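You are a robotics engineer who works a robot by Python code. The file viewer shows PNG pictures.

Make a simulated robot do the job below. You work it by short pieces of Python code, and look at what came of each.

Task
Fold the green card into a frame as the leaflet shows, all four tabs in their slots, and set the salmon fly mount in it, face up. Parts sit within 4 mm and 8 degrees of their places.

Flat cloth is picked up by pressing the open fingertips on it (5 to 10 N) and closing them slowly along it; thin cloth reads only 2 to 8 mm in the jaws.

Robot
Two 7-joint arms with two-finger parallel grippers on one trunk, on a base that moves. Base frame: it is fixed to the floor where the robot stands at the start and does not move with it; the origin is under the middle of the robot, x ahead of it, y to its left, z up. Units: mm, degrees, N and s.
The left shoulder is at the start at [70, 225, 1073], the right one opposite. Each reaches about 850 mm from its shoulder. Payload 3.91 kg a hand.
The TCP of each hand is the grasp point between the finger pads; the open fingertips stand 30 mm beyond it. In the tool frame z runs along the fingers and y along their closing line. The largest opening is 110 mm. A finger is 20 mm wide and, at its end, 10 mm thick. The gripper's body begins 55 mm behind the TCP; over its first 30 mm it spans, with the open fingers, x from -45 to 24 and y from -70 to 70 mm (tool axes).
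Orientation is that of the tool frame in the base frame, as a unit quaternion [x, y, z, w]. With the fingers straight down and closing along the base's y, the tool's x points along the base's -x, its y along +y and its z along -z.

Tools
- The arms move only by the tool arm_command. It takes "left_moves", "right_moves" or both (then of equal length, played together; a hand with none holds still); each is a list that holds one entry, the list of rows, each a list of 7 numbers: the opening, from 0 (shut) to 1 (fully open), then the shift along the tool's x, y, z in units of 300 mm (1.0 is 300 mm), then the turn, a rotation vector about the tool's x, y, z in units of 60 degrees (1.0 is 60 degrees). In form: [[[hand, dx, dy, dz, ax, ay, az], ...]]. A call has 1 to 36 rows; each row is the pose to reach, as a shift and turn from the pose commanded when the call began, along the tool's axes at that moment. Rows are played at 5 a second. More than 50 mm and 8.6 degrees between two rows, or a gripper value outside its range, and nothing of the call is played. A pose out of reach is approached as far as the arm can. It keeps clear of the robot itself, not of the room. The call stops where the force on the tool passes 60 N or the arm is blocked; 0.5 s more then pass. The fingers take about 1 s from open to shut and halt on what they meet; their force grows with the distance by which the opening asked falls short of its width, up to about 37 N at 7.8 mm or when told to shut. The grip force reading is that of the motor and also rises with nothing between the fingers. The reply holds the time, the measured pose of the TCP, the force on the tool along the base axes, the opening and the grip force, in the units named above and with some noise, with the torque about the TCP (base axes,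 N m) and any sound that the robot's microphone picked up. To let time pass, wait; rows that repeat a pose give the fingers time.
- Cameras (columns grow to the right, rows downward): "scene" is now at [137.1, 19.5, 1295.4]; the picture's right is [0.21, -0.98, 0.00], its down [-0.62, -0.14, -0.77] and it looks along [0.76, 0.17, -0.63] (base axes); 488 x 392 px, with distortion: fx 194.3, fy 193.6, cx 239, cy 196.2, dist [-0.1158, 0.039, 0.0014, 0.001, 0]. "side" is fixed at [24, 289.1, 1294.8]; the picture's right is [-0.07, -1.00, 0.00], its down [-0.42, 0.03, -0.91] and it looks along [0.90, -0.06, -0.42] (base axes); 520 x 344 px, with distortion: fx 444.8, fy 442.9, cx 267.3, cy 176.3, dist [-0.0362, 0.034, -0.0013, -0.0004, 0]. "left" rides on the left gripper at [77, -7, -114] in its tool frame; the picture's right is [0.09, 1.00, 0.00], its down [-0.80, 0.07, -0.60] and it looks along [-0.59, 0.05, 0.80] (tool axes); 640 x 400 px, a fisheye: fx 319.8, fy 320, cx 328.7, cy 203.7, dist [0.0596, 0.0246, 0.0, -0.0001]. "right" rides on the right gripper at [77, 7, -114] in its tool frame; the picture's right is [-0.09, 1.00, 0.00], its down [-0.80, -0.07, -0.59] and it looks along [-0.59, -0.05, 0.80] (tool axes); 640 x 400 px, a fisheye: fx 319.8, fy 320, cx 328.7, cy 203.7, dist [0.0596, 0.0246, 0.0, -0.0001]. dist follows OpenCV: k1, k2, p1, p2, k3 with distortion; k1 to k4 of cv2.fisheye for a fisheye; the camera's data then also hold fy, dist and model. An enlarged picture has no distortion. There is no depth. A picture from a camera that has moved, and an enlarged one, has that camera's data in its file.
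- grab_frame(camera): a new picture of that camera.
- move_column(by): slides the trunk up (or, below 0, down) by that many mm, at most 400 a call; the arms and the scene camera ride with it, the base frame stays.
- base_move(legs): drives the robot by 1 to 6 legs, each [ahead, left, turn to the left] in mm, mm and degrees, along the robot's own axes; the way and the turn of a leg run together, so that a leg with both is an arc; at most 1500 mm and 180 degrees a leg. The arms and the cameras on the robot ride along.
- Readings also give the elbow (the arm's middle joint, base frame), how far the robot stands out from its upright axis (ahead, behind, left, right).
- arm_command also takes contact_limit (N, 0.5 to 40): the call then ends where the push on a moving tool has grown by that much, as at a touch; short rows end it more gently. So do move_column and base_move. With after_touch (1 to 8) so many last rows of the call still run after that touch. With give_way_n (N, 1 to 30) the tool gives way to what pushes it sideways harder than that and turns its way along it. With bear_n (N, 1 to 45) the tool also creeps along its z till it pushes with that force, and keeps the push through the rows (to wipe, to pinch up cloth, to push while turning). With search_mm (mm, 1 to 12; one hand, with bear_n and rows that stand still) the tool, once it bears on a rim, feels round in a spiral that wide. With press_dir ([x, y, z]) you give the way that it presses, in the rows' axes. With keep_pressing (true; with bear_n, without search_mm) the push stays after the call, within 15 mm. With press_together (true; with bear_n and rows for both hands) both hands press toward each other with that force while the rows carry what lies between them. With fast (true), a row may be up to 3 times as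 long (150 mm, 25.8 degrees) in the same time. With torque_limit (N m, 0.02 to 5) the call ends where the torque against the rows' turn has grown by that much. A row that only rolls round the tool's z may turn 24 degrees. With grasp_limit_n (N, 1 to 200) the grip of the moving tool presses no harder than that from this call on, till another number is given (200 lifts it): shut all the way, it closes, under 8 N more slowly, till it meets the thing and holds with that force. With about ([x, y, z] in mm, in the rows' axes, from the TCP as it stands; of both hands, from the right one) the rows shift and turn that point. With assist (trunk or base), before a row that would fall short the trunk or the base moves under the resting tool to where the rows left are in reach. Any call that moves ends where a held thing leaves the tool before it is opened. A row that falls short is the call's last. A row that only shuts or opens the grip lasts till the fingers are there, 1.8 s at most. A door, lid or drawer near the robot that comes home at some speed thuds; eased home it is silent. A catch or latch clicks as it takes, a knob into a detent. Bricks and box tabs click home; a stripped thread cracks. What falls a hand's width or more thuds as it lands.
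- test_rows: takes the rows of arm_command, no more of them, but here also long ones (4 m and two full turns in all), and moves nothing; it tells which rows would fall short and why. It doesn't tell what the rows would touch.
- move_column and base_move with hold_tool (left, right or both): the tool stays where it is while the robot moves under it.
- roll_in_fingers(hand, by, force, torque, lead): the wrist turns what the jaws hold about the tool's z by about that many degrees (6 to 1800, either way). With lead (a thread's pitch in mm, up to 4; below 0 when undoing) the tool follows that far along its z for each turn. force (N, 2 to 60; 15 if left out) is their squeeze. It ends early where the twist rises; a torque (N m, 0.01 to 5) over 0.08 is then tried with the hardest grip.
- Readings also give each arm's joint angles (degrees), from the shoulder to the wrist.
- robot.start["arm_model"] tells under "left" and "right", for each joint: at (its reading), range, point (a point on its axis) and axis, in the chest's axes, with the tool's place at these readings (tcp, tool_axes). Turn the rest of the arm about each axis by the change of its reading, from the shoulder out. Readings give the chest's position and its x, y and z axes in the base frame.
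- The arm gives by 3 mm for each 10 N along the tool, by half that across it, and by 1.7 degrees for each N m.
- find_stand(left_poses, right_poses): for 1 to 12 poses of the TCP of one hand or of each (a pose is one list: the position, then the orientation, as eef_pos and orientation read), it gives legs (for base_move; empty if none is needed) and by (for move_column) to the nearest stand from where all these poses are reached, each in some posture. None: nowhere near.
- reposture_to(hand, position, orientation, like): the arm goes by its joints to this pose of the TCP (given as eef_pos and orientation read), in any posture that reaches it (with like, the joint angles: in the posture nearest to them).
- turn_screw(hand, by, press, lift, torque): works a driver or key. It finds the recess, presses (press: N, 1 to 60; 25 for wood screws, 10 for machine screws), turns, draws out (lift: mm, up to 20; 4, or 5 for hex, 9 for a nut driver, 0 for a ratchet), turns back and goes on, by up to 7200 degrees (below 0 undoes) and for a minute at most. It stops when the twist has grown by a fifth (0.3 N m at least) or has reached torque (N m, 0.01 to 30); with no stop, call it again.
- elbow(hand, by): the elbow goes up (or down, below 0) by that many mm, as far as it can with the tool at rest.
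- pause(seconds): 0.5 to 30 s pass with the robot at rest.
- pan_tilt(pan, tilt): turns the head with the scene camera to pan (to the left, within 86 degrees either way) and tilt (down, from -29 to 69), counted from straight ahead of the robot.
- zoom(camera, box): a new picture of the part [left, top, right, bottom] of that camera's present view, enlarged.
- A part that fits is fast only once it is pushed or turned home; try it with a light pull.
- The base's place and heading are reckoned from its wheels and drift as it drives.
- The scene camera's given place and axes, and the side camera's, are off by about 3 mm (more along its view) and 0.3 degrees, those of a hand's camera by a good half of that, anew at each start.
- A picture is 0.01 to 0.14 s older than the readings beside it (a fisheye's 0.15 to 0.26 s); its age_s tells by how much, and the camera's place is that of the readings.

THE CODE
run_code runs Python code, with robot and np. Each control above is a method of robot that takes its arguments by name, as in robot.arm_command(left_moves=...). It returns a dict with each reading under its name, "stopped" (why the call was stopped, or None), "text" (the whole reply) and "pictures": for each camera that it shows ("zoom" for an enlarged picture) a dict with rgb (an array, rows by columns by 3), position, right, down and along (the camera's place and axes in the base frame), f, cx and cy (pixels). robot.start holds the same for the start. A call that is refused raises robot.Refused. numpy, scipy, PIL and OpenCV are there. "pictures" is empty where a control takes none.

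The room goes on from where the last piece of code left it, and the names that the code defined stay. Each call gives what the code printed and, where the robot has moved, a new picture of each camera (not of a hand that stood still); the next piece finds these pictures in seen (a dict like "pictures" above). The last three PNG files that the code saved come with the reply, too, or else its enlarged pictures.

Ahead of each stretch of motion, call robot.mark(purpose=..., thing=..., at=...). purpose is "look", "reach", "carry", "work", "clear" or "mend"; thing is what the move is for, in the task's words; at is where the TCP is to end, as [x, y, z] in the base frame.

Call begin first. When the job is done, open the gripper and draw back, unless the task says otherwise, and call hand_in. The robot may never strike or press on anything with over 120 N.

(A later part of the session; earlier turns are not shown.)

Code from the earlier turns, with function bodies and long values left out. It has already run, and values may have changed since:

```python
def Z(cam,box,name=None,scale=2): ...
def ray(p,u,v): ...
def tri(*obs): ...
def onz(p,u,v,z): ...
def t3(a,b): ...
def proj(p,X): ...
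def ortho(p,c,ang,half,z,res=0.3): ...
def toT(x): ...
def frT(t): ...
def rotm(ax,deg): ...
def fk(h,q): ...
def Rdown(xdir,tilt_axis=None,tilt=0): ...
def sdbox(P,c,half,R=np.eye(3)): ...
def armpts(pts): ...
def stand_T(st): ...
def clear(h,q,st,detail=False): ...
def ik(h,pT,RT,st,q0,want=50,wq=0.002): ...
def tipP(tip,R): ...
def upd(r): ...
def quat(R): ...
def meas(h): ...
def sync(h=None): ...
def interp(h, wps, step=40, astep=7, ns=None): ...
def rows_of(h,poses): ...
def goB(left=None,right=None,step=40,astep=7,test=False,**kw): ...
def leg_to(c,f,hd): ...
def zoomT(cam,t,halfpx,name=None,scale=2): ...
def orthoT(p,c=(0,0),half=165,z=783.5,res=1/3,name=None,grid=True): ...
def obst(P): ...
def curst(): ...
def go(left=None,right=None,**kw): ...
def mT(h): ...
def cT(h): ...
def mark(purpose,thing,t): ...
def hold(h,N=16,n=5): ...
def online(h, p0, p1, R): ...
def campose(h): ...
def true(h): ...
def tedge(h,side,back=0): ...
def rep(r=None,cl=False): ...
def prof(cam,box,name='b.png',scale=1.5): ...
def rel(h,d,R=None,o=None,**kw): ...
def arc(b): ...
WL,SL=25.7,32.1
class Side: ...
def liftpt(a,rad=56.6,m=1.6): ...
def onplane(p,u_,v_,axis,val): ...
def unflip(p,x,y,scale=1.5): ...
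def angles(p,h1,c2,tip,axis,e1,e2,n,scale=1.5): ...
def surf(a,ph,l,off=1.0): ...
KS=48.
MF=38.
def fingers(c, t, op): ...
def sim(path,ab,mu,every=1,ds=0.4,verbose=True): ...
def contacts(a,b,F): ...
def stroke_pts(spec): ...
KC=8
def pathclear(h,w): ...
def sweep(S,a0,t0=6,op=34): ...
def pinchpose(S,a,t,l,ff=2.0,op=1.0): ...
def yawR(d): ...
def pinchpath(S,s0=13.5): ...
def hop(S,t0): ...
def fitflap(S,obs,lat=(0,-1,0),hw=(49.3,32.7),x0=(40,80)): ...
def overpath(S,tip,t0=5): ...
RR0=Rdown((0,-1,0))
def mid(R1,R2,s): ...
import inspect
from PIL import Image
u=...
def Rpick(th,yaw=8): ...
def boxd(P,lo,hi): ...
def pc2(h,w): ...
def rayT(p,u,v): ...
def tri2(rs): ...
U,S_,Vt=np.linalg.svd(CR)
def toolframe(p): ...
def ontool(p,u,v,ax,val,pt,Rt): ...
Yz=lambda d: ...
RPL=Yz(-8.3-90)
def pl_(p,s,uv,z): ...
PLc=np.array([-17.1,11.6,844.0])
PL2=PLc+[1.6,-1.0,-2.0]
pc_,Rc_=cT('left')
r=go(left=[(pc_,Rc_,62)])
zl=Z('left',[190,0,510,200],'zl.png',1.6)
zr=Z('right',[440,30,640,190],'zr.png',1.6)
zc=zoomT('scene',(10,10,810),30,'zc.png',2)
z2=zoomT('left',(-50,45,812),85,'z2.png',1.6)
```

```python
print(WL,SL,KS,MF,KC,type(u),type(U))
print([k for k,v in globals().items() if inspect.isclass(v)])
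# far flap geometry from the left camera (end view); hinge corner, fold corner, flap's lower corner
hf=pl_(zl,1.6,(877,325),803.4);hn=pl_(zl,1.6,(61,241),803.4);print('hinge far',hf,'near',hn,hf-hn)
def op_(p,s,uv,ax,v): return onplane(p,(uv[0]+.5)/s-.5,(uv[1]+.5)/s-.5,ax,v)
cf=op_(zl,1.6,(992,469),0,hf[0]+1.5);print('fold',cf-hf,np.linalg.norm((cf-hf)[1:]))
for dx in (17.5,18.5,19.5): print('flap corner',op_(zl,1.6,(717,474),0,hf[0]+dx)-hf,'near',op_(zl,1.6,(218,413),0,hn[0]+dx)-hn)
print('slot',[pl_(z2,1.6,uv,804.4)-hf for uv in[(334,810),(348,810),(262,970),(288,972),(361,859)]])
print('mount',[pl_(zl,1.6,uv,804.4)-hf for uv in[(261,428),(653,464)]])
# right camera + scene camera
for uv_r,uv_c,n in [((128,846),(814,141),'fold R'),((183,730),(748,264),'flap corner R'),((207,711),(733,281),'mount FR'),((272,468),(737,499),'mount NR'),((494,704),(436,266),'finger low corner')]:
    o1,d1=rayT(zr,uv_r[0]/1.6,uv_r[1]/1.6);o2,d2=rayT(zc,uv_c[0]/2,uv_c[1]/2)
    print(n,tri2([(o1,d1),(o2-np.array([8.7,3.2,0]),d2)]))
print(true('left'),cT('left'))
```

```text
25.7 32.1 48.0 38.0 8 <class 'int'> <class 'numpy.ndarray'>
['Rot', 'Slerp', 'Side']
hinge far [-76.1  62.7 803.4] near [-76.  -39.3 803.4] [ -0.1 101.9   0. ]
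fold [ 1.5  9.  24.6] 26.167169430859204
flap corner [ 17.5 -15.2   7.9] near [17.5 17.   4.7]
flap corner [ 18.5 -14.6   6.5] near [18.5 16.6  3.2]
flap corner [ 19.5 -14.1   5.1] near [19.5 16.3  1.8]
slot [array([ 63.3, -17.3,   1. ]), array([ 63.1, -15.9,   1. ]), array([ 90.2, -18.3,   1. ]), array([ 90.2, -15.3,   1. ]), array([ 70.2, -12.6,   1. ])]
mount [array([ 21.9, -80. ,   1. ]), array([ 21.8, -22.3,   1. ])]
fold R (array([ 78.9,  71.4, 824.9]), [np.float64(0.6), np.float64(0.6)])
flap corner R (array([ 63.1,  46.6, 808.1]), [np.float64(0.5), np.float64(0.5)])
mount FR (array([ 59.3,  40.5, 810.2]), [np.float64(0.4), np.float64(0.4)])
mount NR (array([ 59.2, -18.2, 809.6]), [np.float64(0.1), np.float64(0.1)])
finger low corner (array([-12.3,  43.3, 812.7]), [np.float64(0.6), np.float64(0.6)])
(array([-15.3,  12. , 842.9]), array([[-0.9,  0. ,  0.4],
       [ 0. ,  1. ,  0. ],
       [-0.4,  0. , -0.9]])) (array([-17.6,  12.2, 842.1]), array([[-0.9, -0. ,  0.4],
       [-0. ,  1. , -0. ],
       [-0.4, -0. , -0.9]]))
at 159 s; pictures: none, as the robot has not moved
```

```python
RM=rotm((1,0,0),8)@rotm((0,1,0),36)@RR0
print(RM)
def handpts(p,R):
    B=[((-24,-70,-85),(24,70,-55)),((-30,-72,-125),(30,72,-72)),((-52,-25,-135),(-20,25,-70)),((55,-25,-135),(100,25,-95)),((-45,-45,-220),(45,45,-125))]
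    P=np.concatenate([np.stack(np.meshgrid(*[np.linspace(l,h,9) for l,h in zip(lo,hi)]),-1).reshape(-1,3) for lo,hi in B])
    return P@R.T+p
from scipy.spatial import cKDTree
tl=cKDTree(handpts(*true('left')))
def Rpose(fface,rtc=0,zlow=815):
    # pose with the shut fingers' robot-side face at f=fface at height 824
    cs=np.array([[10,sy,30] for sy in(-10,10)])@RM.T;lo=cs[np.argmin(cs[:,2])]
    p=np.array([rtc,0,zlow])-lo;n=RM[:,0]
    X=np.array([rtc,fface,824.]);p[1]+=((X-p)@n-10)/n[1];return p
for ff in (78,72,62):
    p=Rpose(ff);H=handpts(p,RM);print(ff,p,'hand-hand',tl.query(H)[0].min().round(1),'max f',H[:,1].max().round(1))
wr=[((135,55,915),mid(RR0,RM,.5),0),((50,80,885),RM,0),(Rpose(78)+[12,0,16],RM,0),(Rpose(77),RM,0)]
pc2('right',wr+[(Rpose(62),RM,0)])
for p,R,o in wr: H=handpts(np.array(p),R);print(tl.query(H)[0].min().round(1),H[:,1].max().round(1))
print(go(right=wr,step=30,test=True)['text'])
```

```text
[[ 0.  -0.8 -0.6]
 [-1.  -0.1  0.1]
 [-0.1  0.6 -0.8]]
78 [  9.5  85.  846.2] hand-hand 4.9 max f 130.6
72 [  9.5  79.  846.2] hand-hand 2.4 max f 124.6
62 [  9.5  69.  846.2] hand-hand 1.1 max f 114.6
[135  55 915] 0.0 [  87.   37. -107.   92.  -54.    4.  144.] {'leaf': 143, 'wedge': 185, 'pat': 323, 'wall': 46, 'vise': 481, 'recipe': 744, 'tuft': 388}
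[ 50  80 885] 0.0 [  74.   32. -100.   83.  -38.    8.  136.] {'leaf': 99, 'wedge': 162, 'pat': 274, 'wall': 28, 'vise': 450, 'recipe': 696, 'tuft': 339}
[ 22.  85. 862.] 0.0 [  71.   26. -101.   77.  -36.    7.  136.] {'leaf': 82, 'wedge': 149, 'pat': 246, 'wall': 23, 'vise': 429, 'recipe': 668, 'tuft': 312}
[ 10.  84. 846.] 0.0 [  70.   24. -101.   74.  -35.    7.  135.] {'leaf': 72, 'wedge': 139, 'pat': 234, 'wall': 24, 'vise': 419, 'recipe': 656, 'tuft': 298}
[ 10.  69. 846.] 0.0 [  69.   25. -101.   78.  -34.    5.  136.] {'leaf': 73, 'wedge': 134, 'pat': 234, 'wall': 39, 'vise': 410, 'recipe': 656, 'tuft': 290}
100.5 103.3
38.1 125.7
12.7 130.6
4.0 129.6
every row is in reach
at 159 s; pictures: scene, side
```

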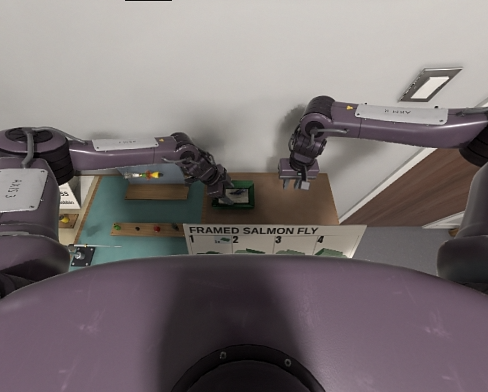

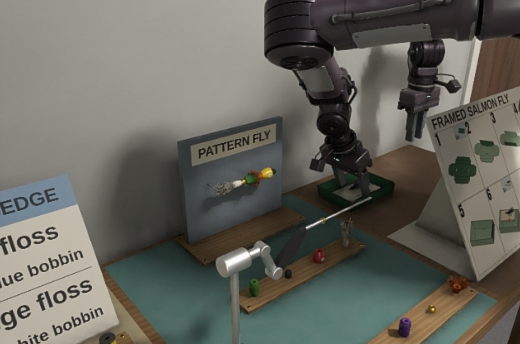

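```python
RM=rotm((1,0,0),9)@rotm((0,1,0),48)@RR0
for ff in (78,72,62):
    p=Rpose(ff,3);H=handpts(p,RM);print(ff,p,'hand-hand',tl.query(H)[0].min().round(1),'max f',H[:,1].max().round(1),'min z',H[:,2].min().round(1))
wr=[((140,52,915),mid(RR0,RM,.55),0),((60,78,882),RM,0),(Rpose(77.5,3)+[12,0,16],RM,0),(Rpose(77,3),RM,0)]
pc2('right',wr+[(Rpose(62,3),RM,0)])
ds=[]
for p,R,o in wr+[(Rpose(62,3),RM,0)]: H=handpts(np.array(p),R);ds.append(tl.query(H)[0].min());print(ds[-1].round(1),H[:,1].max().round(1))
t=go(right=wr,step=30,test=True)['text'];print(t)
if min(ds)>14 and 'every row' in t:
    mark('mend','far wall of the green card frame',Rpose(62,3))
    r=go(right=wr,step=25);rep(r,True)
    zl=Z('left',[260,0,580,200],'zl.png',1.6)
    zr=zoomT('right',(10,45,815),130,'zr.png',1.6)
    zc=zoomT('scene',(10,30,830),40,'zc.png',2)
```

```text
78 [ 18.6  85.  843.7] hand-hand 14.9 max f 131.9 min z 824.9
72 [ 18.6  79.  843.7] hand-hand 11.4 max f 125.9 min z 824.9
62 [ 18.6  69.  843.7] hand-hand 10.4 max f 115.9 min z 824.9
[140  52 915] 0.0 [  85.   43. -106.   94.  -47.    8.  139.] {'leaf': 140, 'wedge': 179, 'pat': 346, 'wall': 50, 'vise': 499, 'recipe': 767, 'tuft': 404}
[ 60  78 882] 0.0 [ 68.  37. -98.  82. -28.  18. 130.] {'leaf': 89, 'wedge': 142, 'pat': 305, 'wall': 29, 'vise': 475, 'recipe': 727, 'tuft': 360}
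[ 31.  84. 860.] 0.0 [ 66.  31. -99.  76. -27.  17. 130.] {'leaf': 72, 'wedge': 128, 'pat': 276, 'wall': 23, 'vise': 454, 'recipe': 698, 'tuft': 333}
[ 19.  84. 844.] 0.0 [ 65.  28. -99.  72. -25.  17. 129.] {'leaf': 60, 'wedge': 118, 'pat': 264, 'wall': 23, 'vise': 444, 'recipe': 686, 'tuft': 320}
[ 19.  69. 844.] 0.0 [ 64.  30. -99.  76. -25.  15. 130.] {'leaf': 62, 'wedge': 112, 'pat': 264, 'wall': 38, 'vise': 435, 'recipe': 686, 'tuft': 313}
117.9 100.2
63.1 124.9
28.9 131.4
14.2 130.9
10.4 115.9
every row is in reach
at 159 s; pictures: scene, side
```

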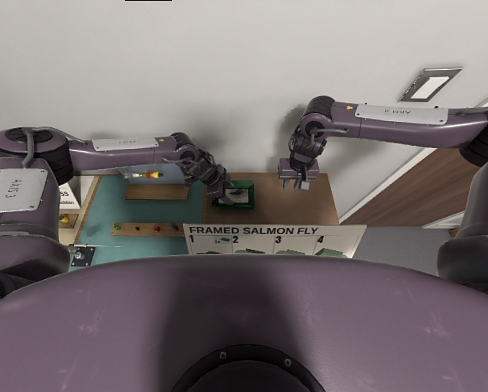

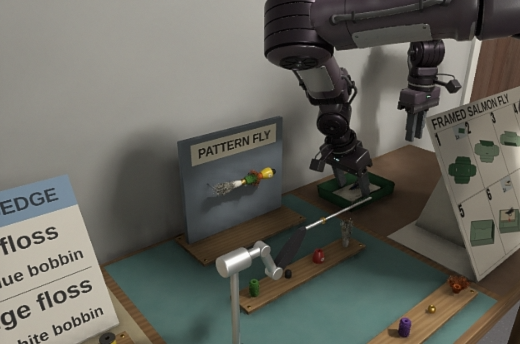

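```python
RM=rotm((1,0,0),12)@rotm((0,1,0),48)@RR0
wr=[((140,52,915),mid(RR0,RM,.55),0),((65,78,884),RM,0),(Rpose(77.5,6)+[12,0,16],RM,0),(Rpose(77,6),RM,0)]
ds=[]
for p,R,o in wr+[(Rpose(62,6),RM,0)]: H=handpts(np.array(p),R);ds.append(tl.query(H)[0].min());print(ds[-1].round(1),H[:,1].max().round(1),H[:,2].min().round(1))
if min(ds)>12:
    mark('mend','far wall of the green card frame',Rpose(62,6))
    r=go(right=wr,step=22);rep(r,True)
    zl=Z('left',[260,0,580,200],'zl.png',1.6)
    zr=zoomT('right',(10,45,815),130,'zr.png',1.6)
    zc=zoomT('scene',(10,30,830),40,'zc.png',2)
```

```text
117.6 98.9 930.5
67.3 123.0 864.1
29.2 128.5 840.1
14.3 128.0 824.1
13.4 113.0 824.1
t 162.1 []
  left tcp [-15.3  12.  842.9] err [ 2.3 -0.2  0.8] rot [ 0.3 -0.1 -0.1] F [1.3 0.4 2.6] Fm None open 62.3 grip 0.4
      [79.4, 32.9, -112.3, 91.0, -40.7, 3.8, 56.2] {'leaf': 138, 'wedge': 144, 'pat': 52, 'wall': 78, 'vise': 164, 'recipe': 306, 'tuft': 150}
  right tcp [ 22.   80.8 843.4] err [ 0.4 -2.1 -0.6] rot [ 0.2 -0.3 -0.2] F [ 0.3  0.2 -0.8] Fm None open 0.0 grip 27.8
      [66.6, 30.2, -103.5, 76.4, -20.1, 14.4, 130.1] {'leaf': 71, 'wedge': 118, 'pat': 267, 'wall': 32, 'vise': 442, 'recipe': 689, 'tuft': 319}
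at 162 s; pictures: scene, right, side, zl.png, zr.png, zc.png
```

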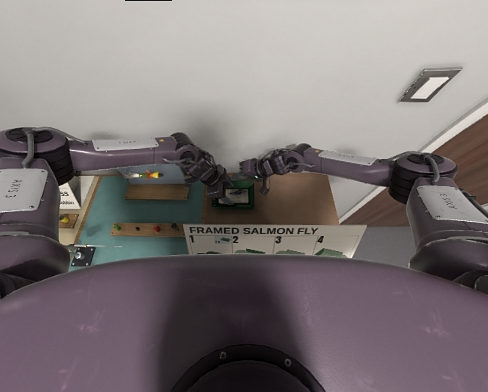

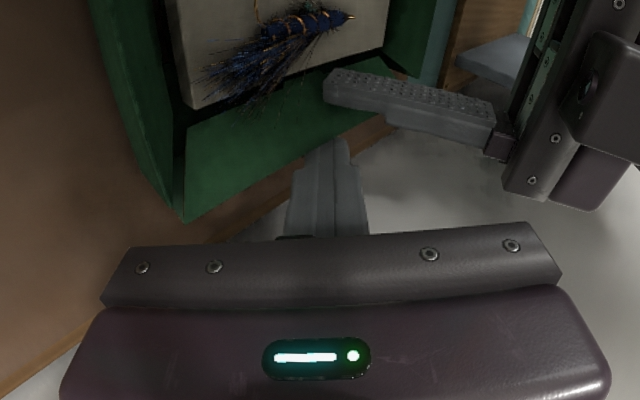

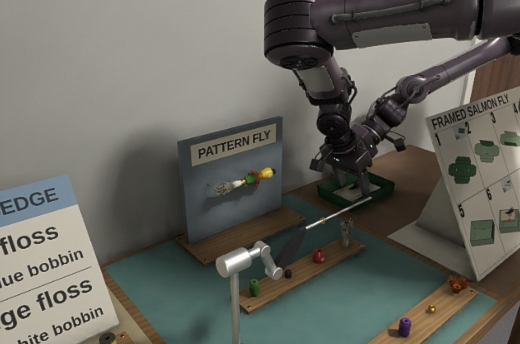

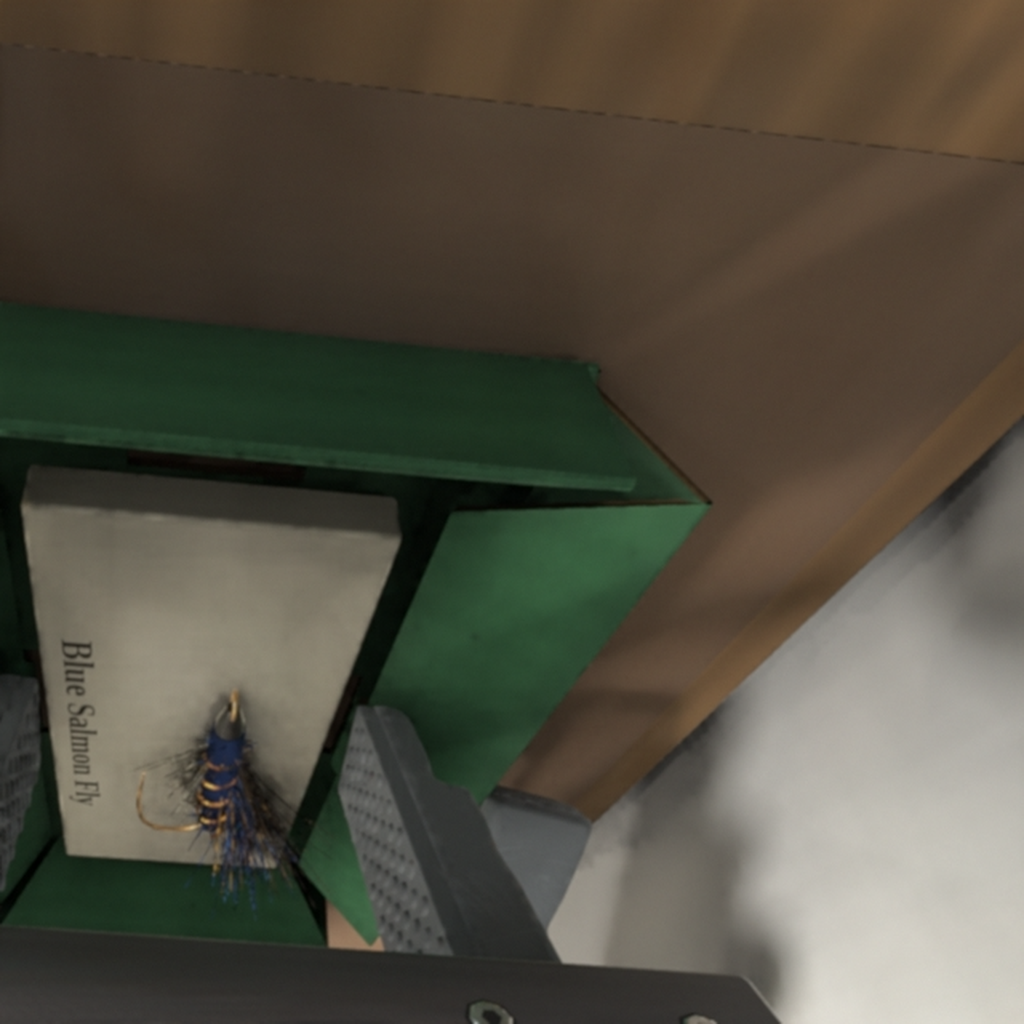

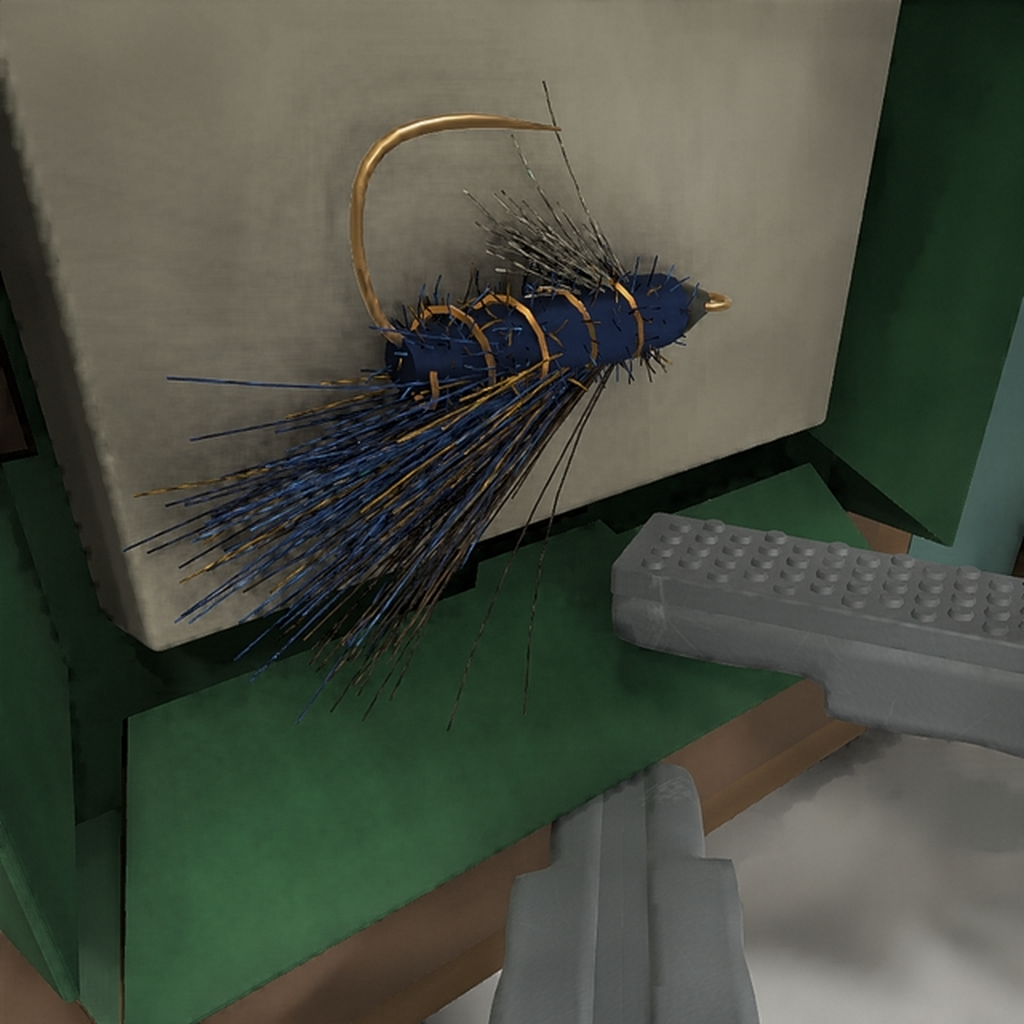

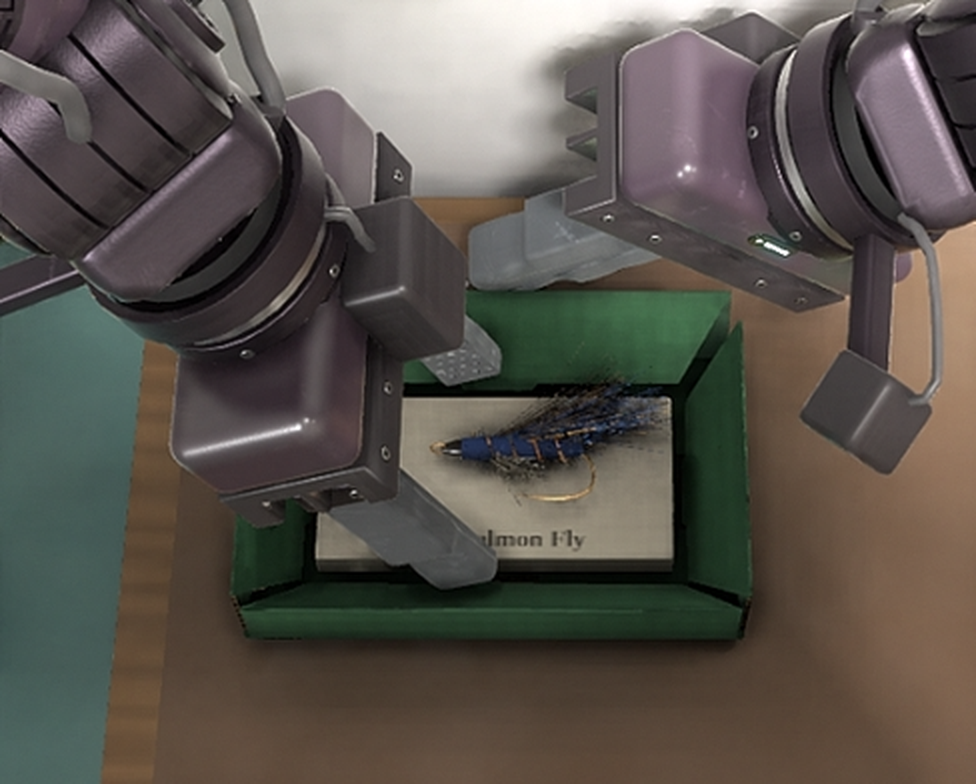

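```python
p0=cT('right')[0]
r=go(right=[(p0+[0,-7,0],RM,0)],step=1.8,contact_limit=8);rep(r)
def looks():
    global zl,zr,zc
    zl=Z('left',[190,0,510,200],'zl.png',1.6)
    zr=zoomT('right',(10,45,815),130,'zr.png',1.6)
    zc=zoomT('scene',(10,10,810),30,'zc.png',2)
looks()
```

```text
t 163.2 []
  left tcp [-16.6  11.1 842.4] err [ 1.  -1.   0.3] rot [-0.2 -0.  -0.3] F [ 0.1 -1.4  2.7] Fm None open 61.7 grip 0.1
  right tcp [ 24.   75.5 843.7] err [ 2.4 -0.5 -0.3] rot [ 0.3 -0.3 -0.2] F [1.2 3.8 1.1] Fm None open 0.0 grip 28.1
at 163 s; pictures: scene, right, side, zl.png, zr.png, zc.png
```

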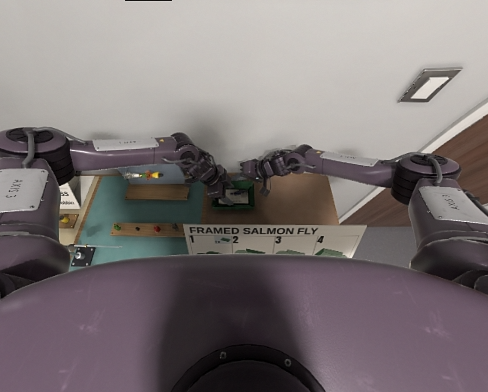

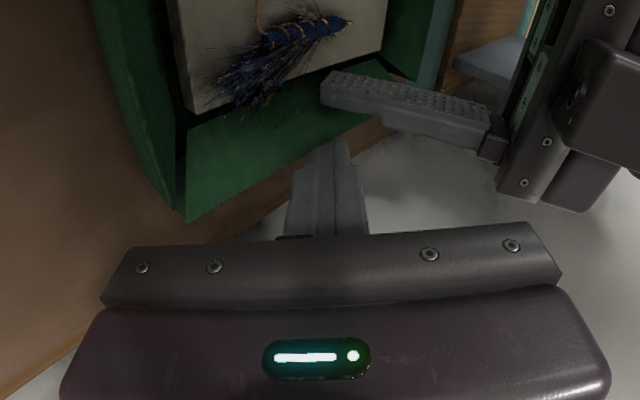

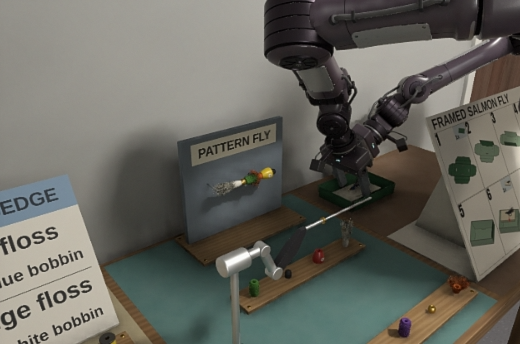

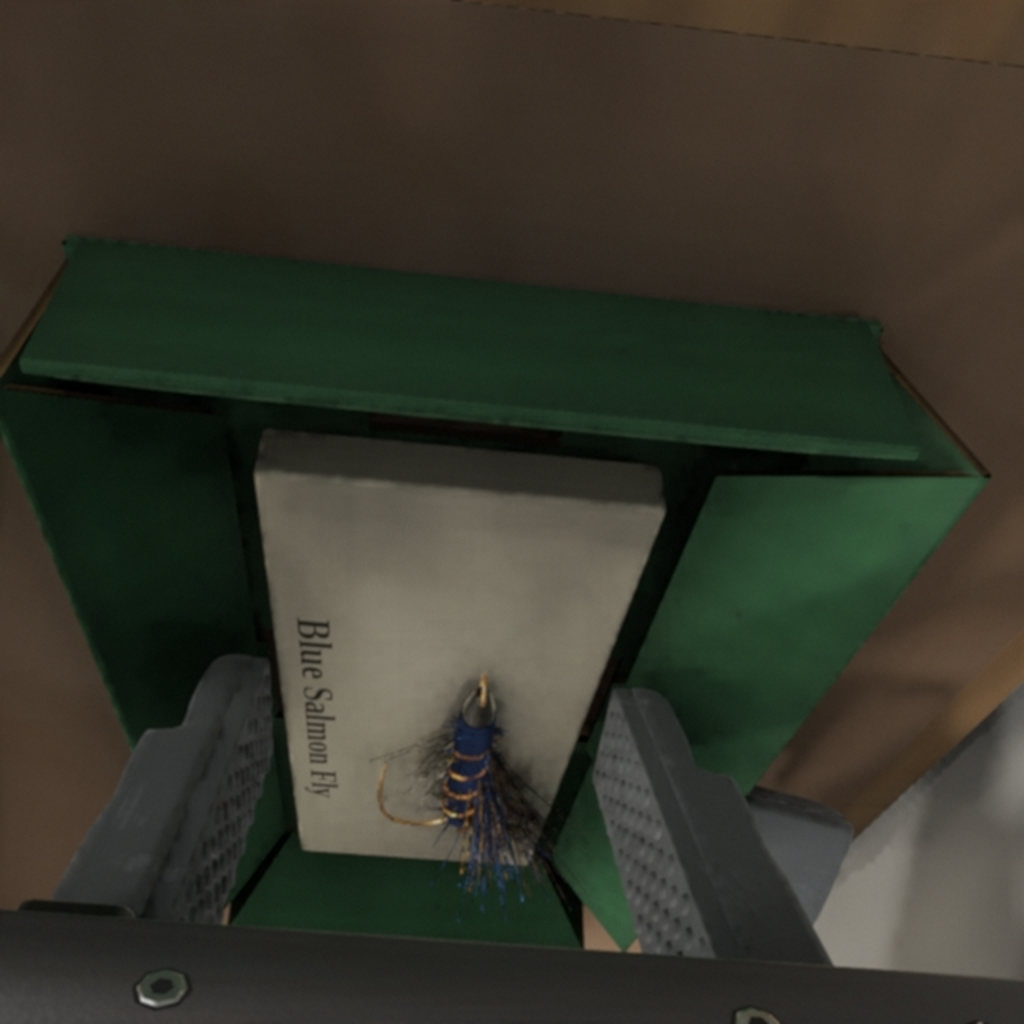

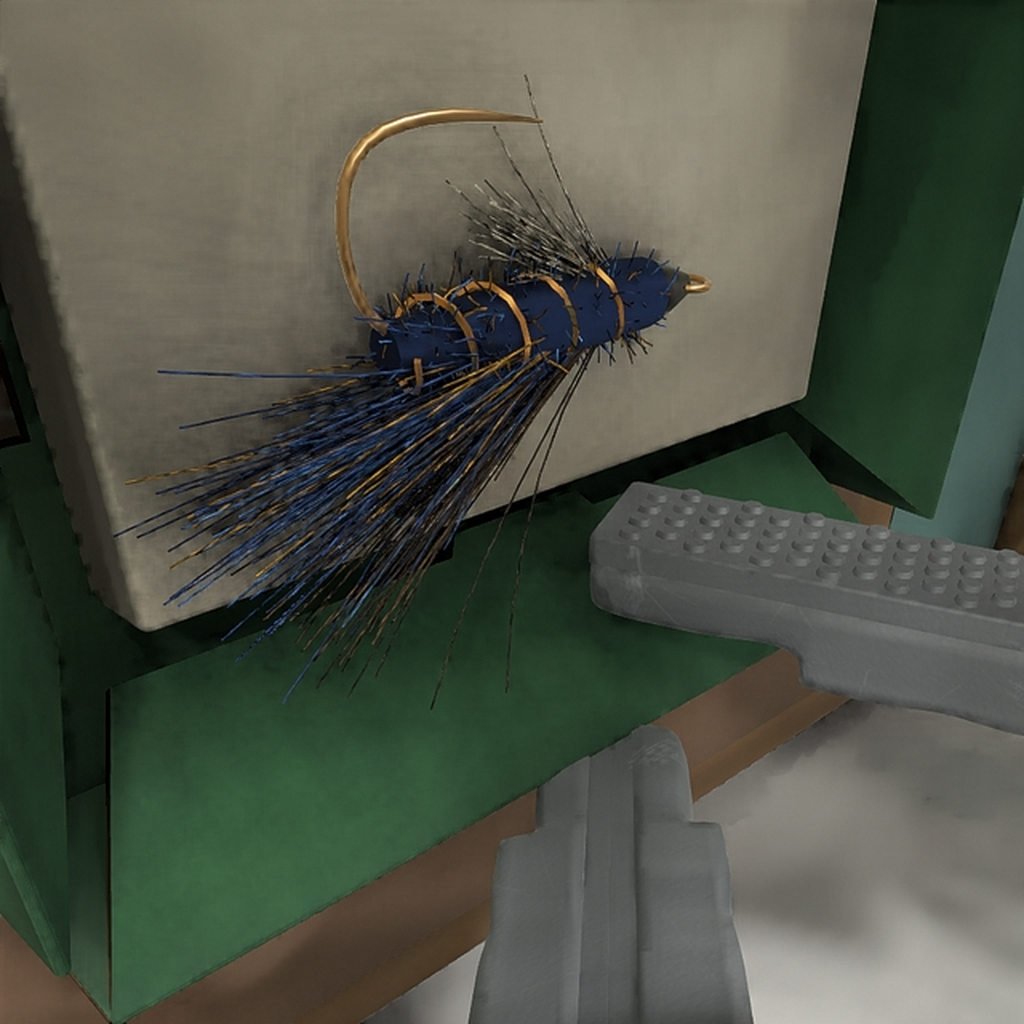

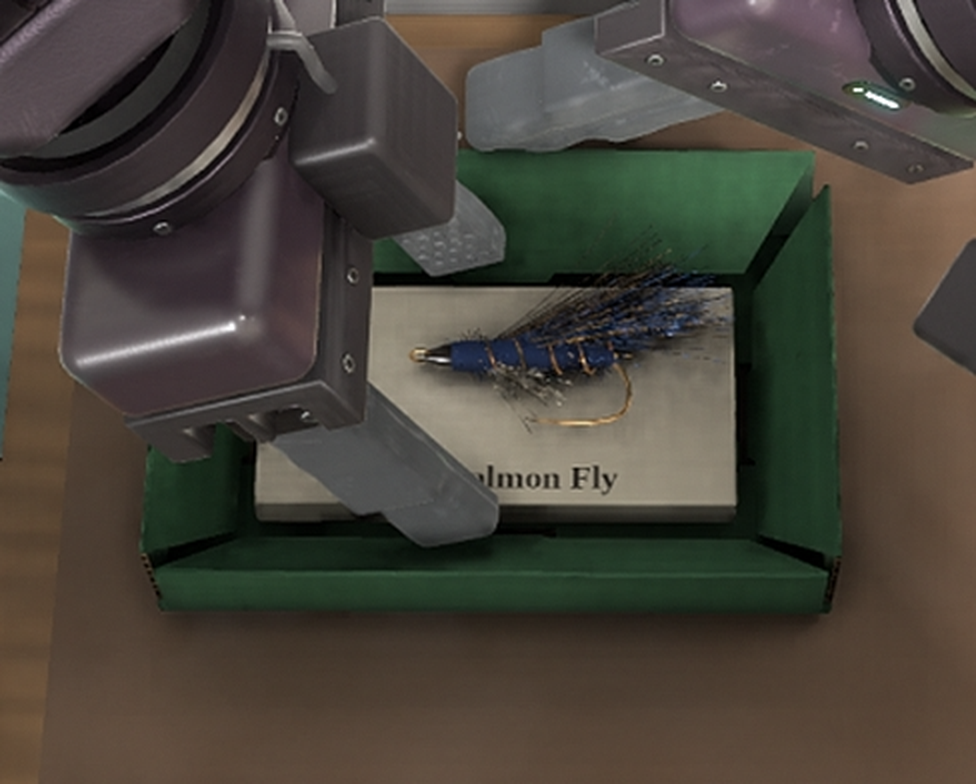

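```python
pr_=cT('right')[0];pl0,Rl0=cT('left')
L=[(pl0,Rl0,58),(pl0+[0,.2,-.2],Rl0,58),(pl0+[0,.4,-.8],Rl0,58),(pl0+[0,.6,-1.4],Rl0,58)]
Rr=[(pr_+[0,-d,d*.2],RM,0) for d in (.8,2,3.2,4.4)]
r=go(left=L,right=Rr);rep(r)
looks()
```

```text
t 164.9 []
  left tcp [-16.9  10.5 840.9] err [ 0.7 -2.2  0.2] rot [-0.2 -0.3 -0.1] F [ 0.5 -3.3  3.9] Fm None open 58.4 grip 2.3
  right tcp [ 23.3  71.6 843.2] err [ 1.7  0.  -1.6] rot [ 0.3 -0.4 -0.5] F [0.4 3.6 0.2] Fm None open 0.0 grip 27.6
at 165 s; pictures: scene, right, left, side, zl.png, zr.png, zc.png
```

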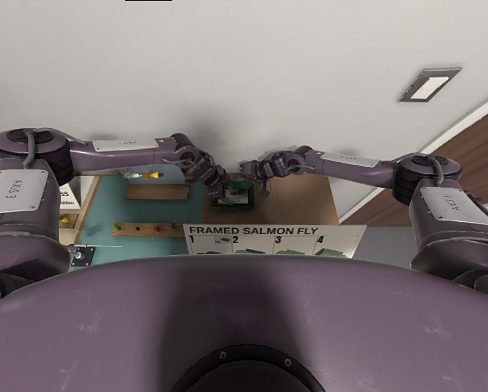

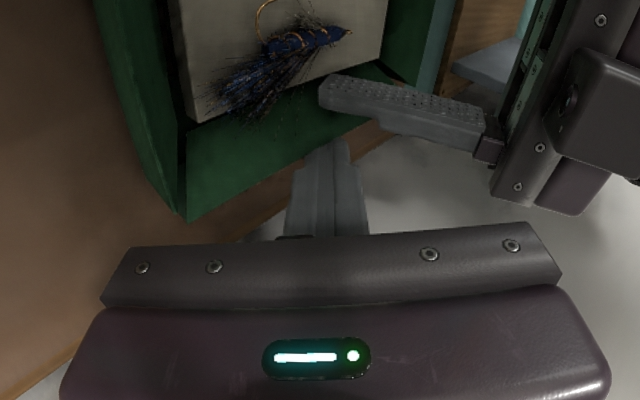

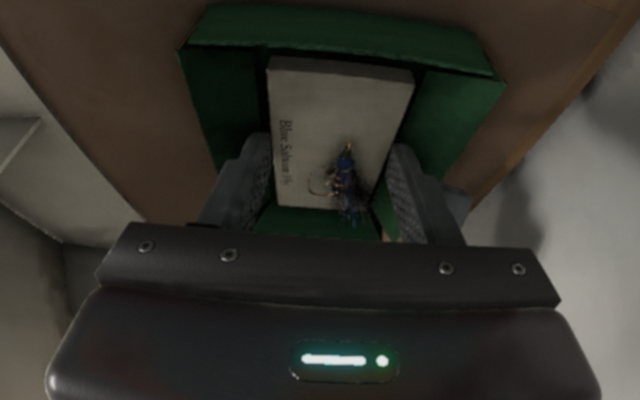

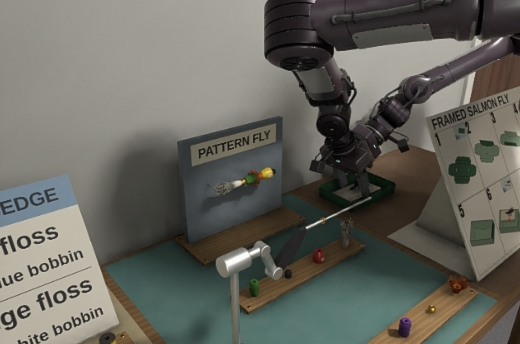

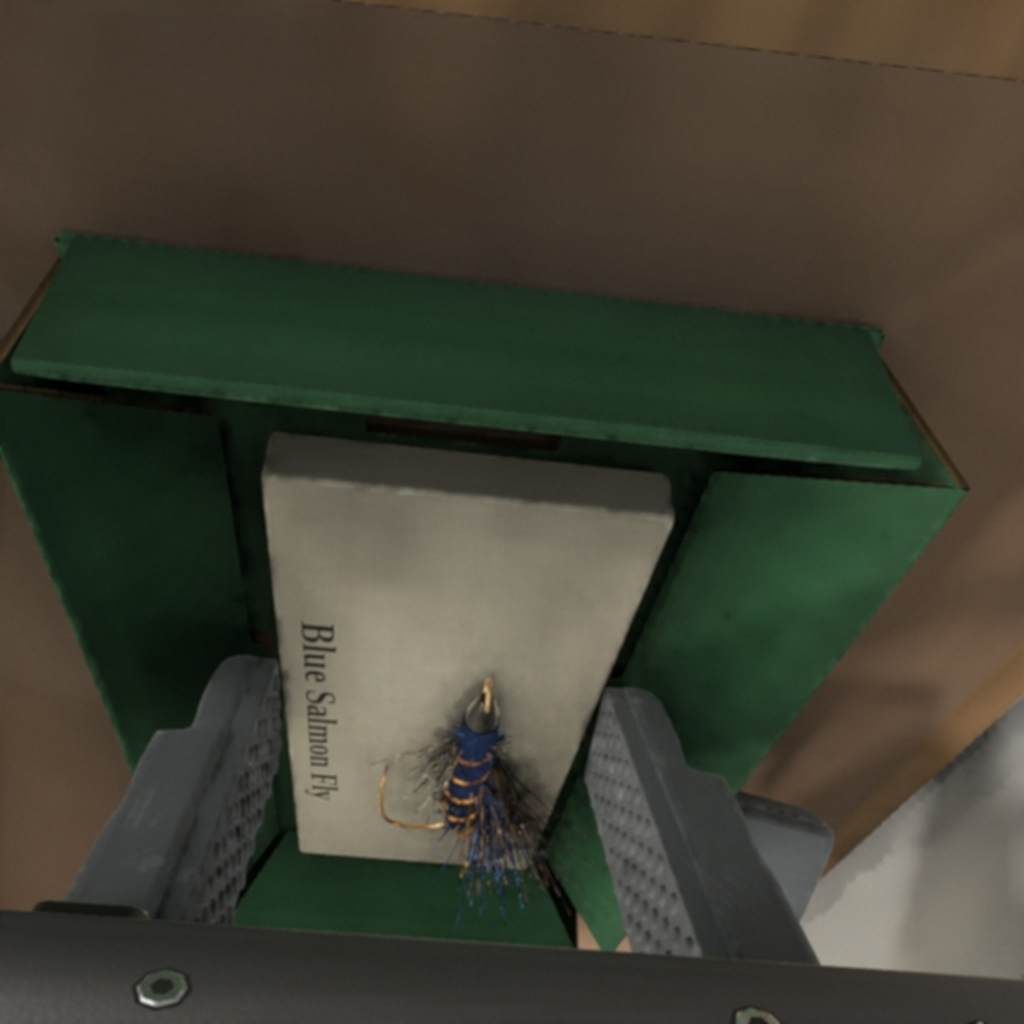

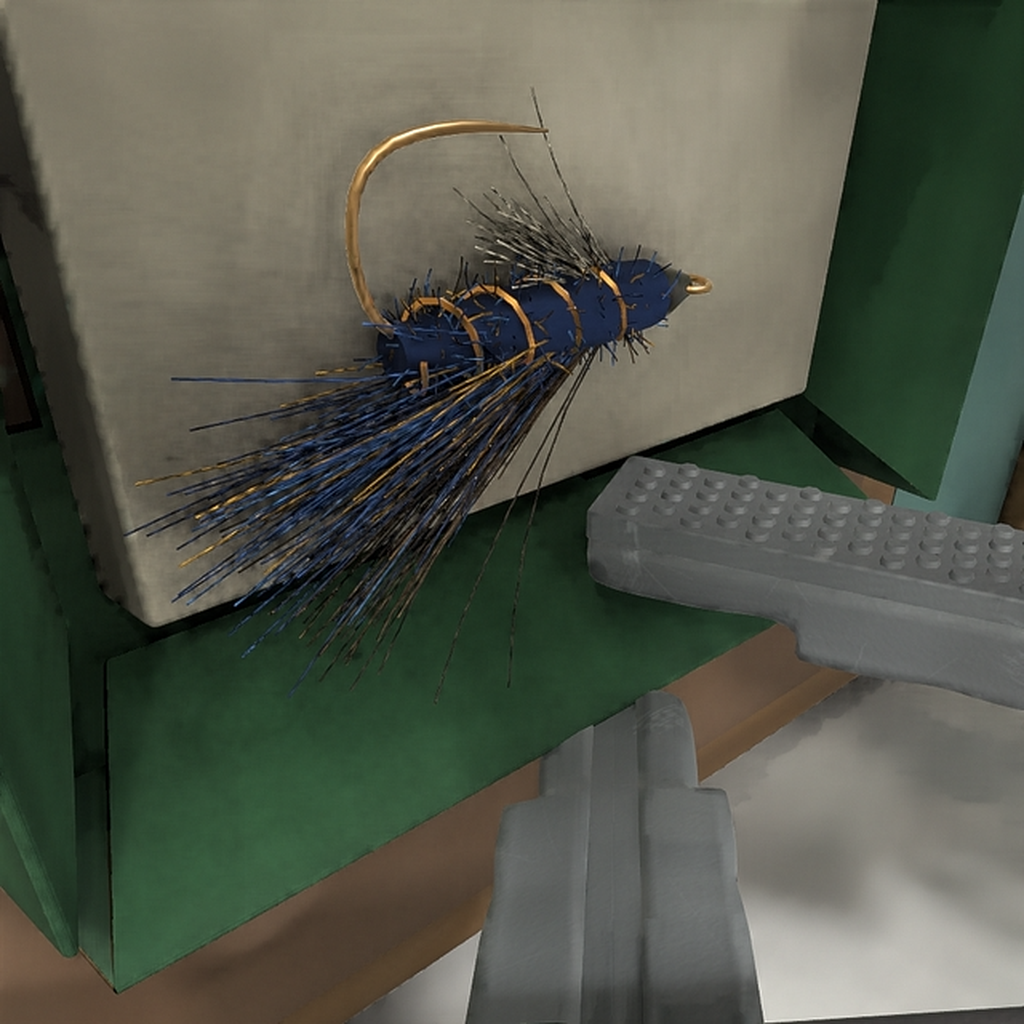

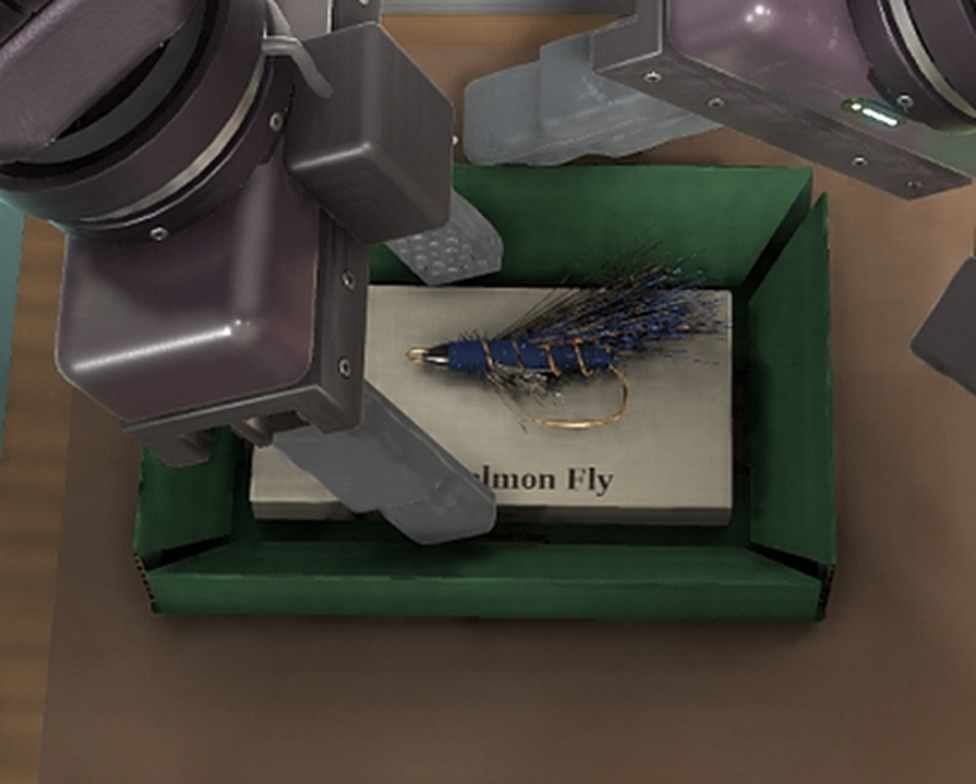

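```python
def state(zl,h,c,fc,m):
    hf=pl_(zl,1.6,h,803.4)
    cf=op_(zl,1.6,c,0,hf[0]+1.5);print('fold',cf-hf,'flap corner',op_(zl,1.6,fc,0,hf[0]+18.5)-hf,'mount',pl_(zl,1.6,m,804.4)-hf,'hinge',hf)
state(zl,(884,333),(968,489),(712,472),(668,476))
z2=zoomT('left',(-35,42,808),55,None)
im=np.clip((z2['rgb']/255.)**0.55*300,0,255).astype(np.uint8);Image.fromarray(im).resize((1100,1100),Image.LANCZOS).save('z2.png')
z1=zoomT('right',(40,44,806),70,None)
im=np.clip((z1['rgb']/255.)**0.55*300,0,255).astype(np.uint8);Image.fromarray(im).resize((1100,1100),Image.LANCZOS).save('z1.png')
```

```text
fold [ 1.5  4.7 26.4] flap corner [ 18.5 -15.6   4.4] mount [ 22.3 -20.3   1. ] hinge [-78.   61.  803.4]
at 165 s; pictures: z2.png, z1.png
```

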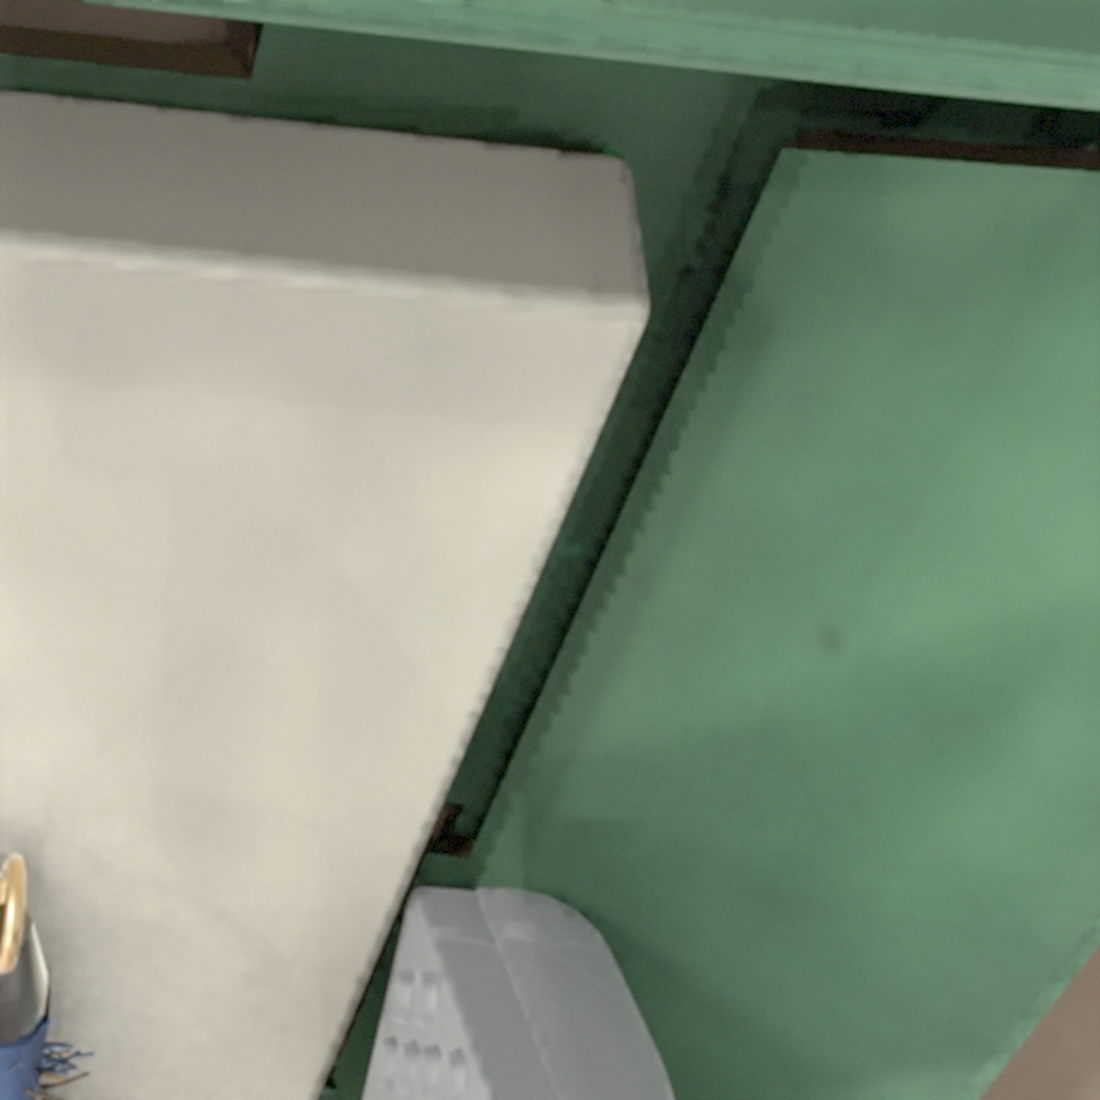

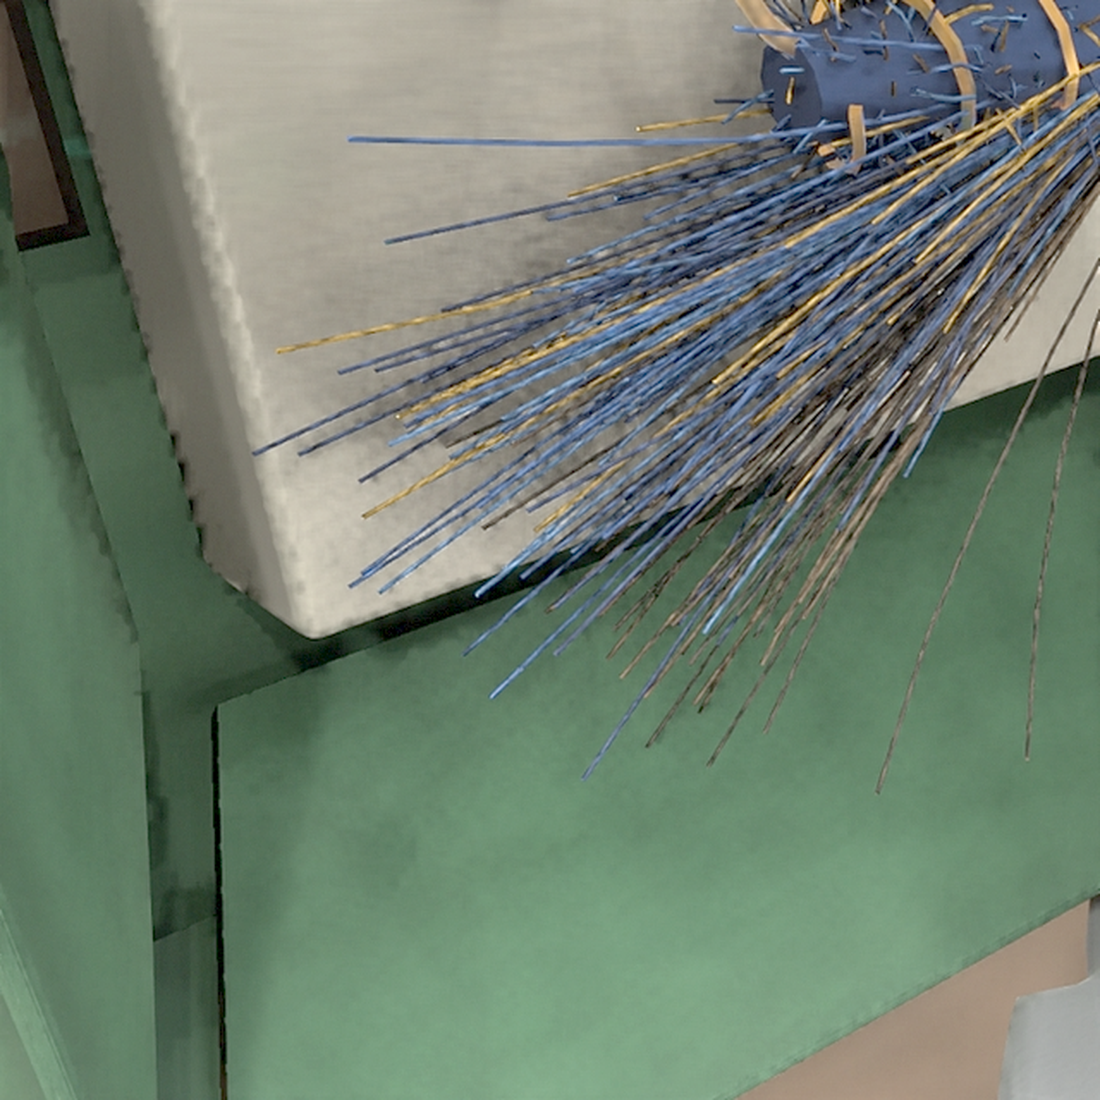

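```python
pr_=cT('right')[0];pl0,Rl0=cT('left')
L=[(pl0+np.array([0,-1.0,-.5])*s,Rl0,58) for s in (.33,.66,1)]
Rr=[(pr_+np.array([0,-4.2,0])*s,RM,0) for s in (.33,.66,1)]
r=go(left=L,right=Rr);rep(r)
looks()
```

```text
t 165.7 []
  left tcp [-16.3  10.6 839.8] err [ 1.3 -1.1 -0.4] rot [-0.1 -0.4 -0.4] F [-0.5 -3.8  7.1] Fm None open 58.4 grip 2.8
  right tcp [ 23.4  67.7 843.5] err [ 1.7  0.3 -1.4] rot [ 0.5 -0.3 -0.7] F [-0.7  5.2 -0.7] Fm None open 0.0 grip 27.9
at 166 s; pictures: scene, side, zl.png, zr.png, zc.png
```

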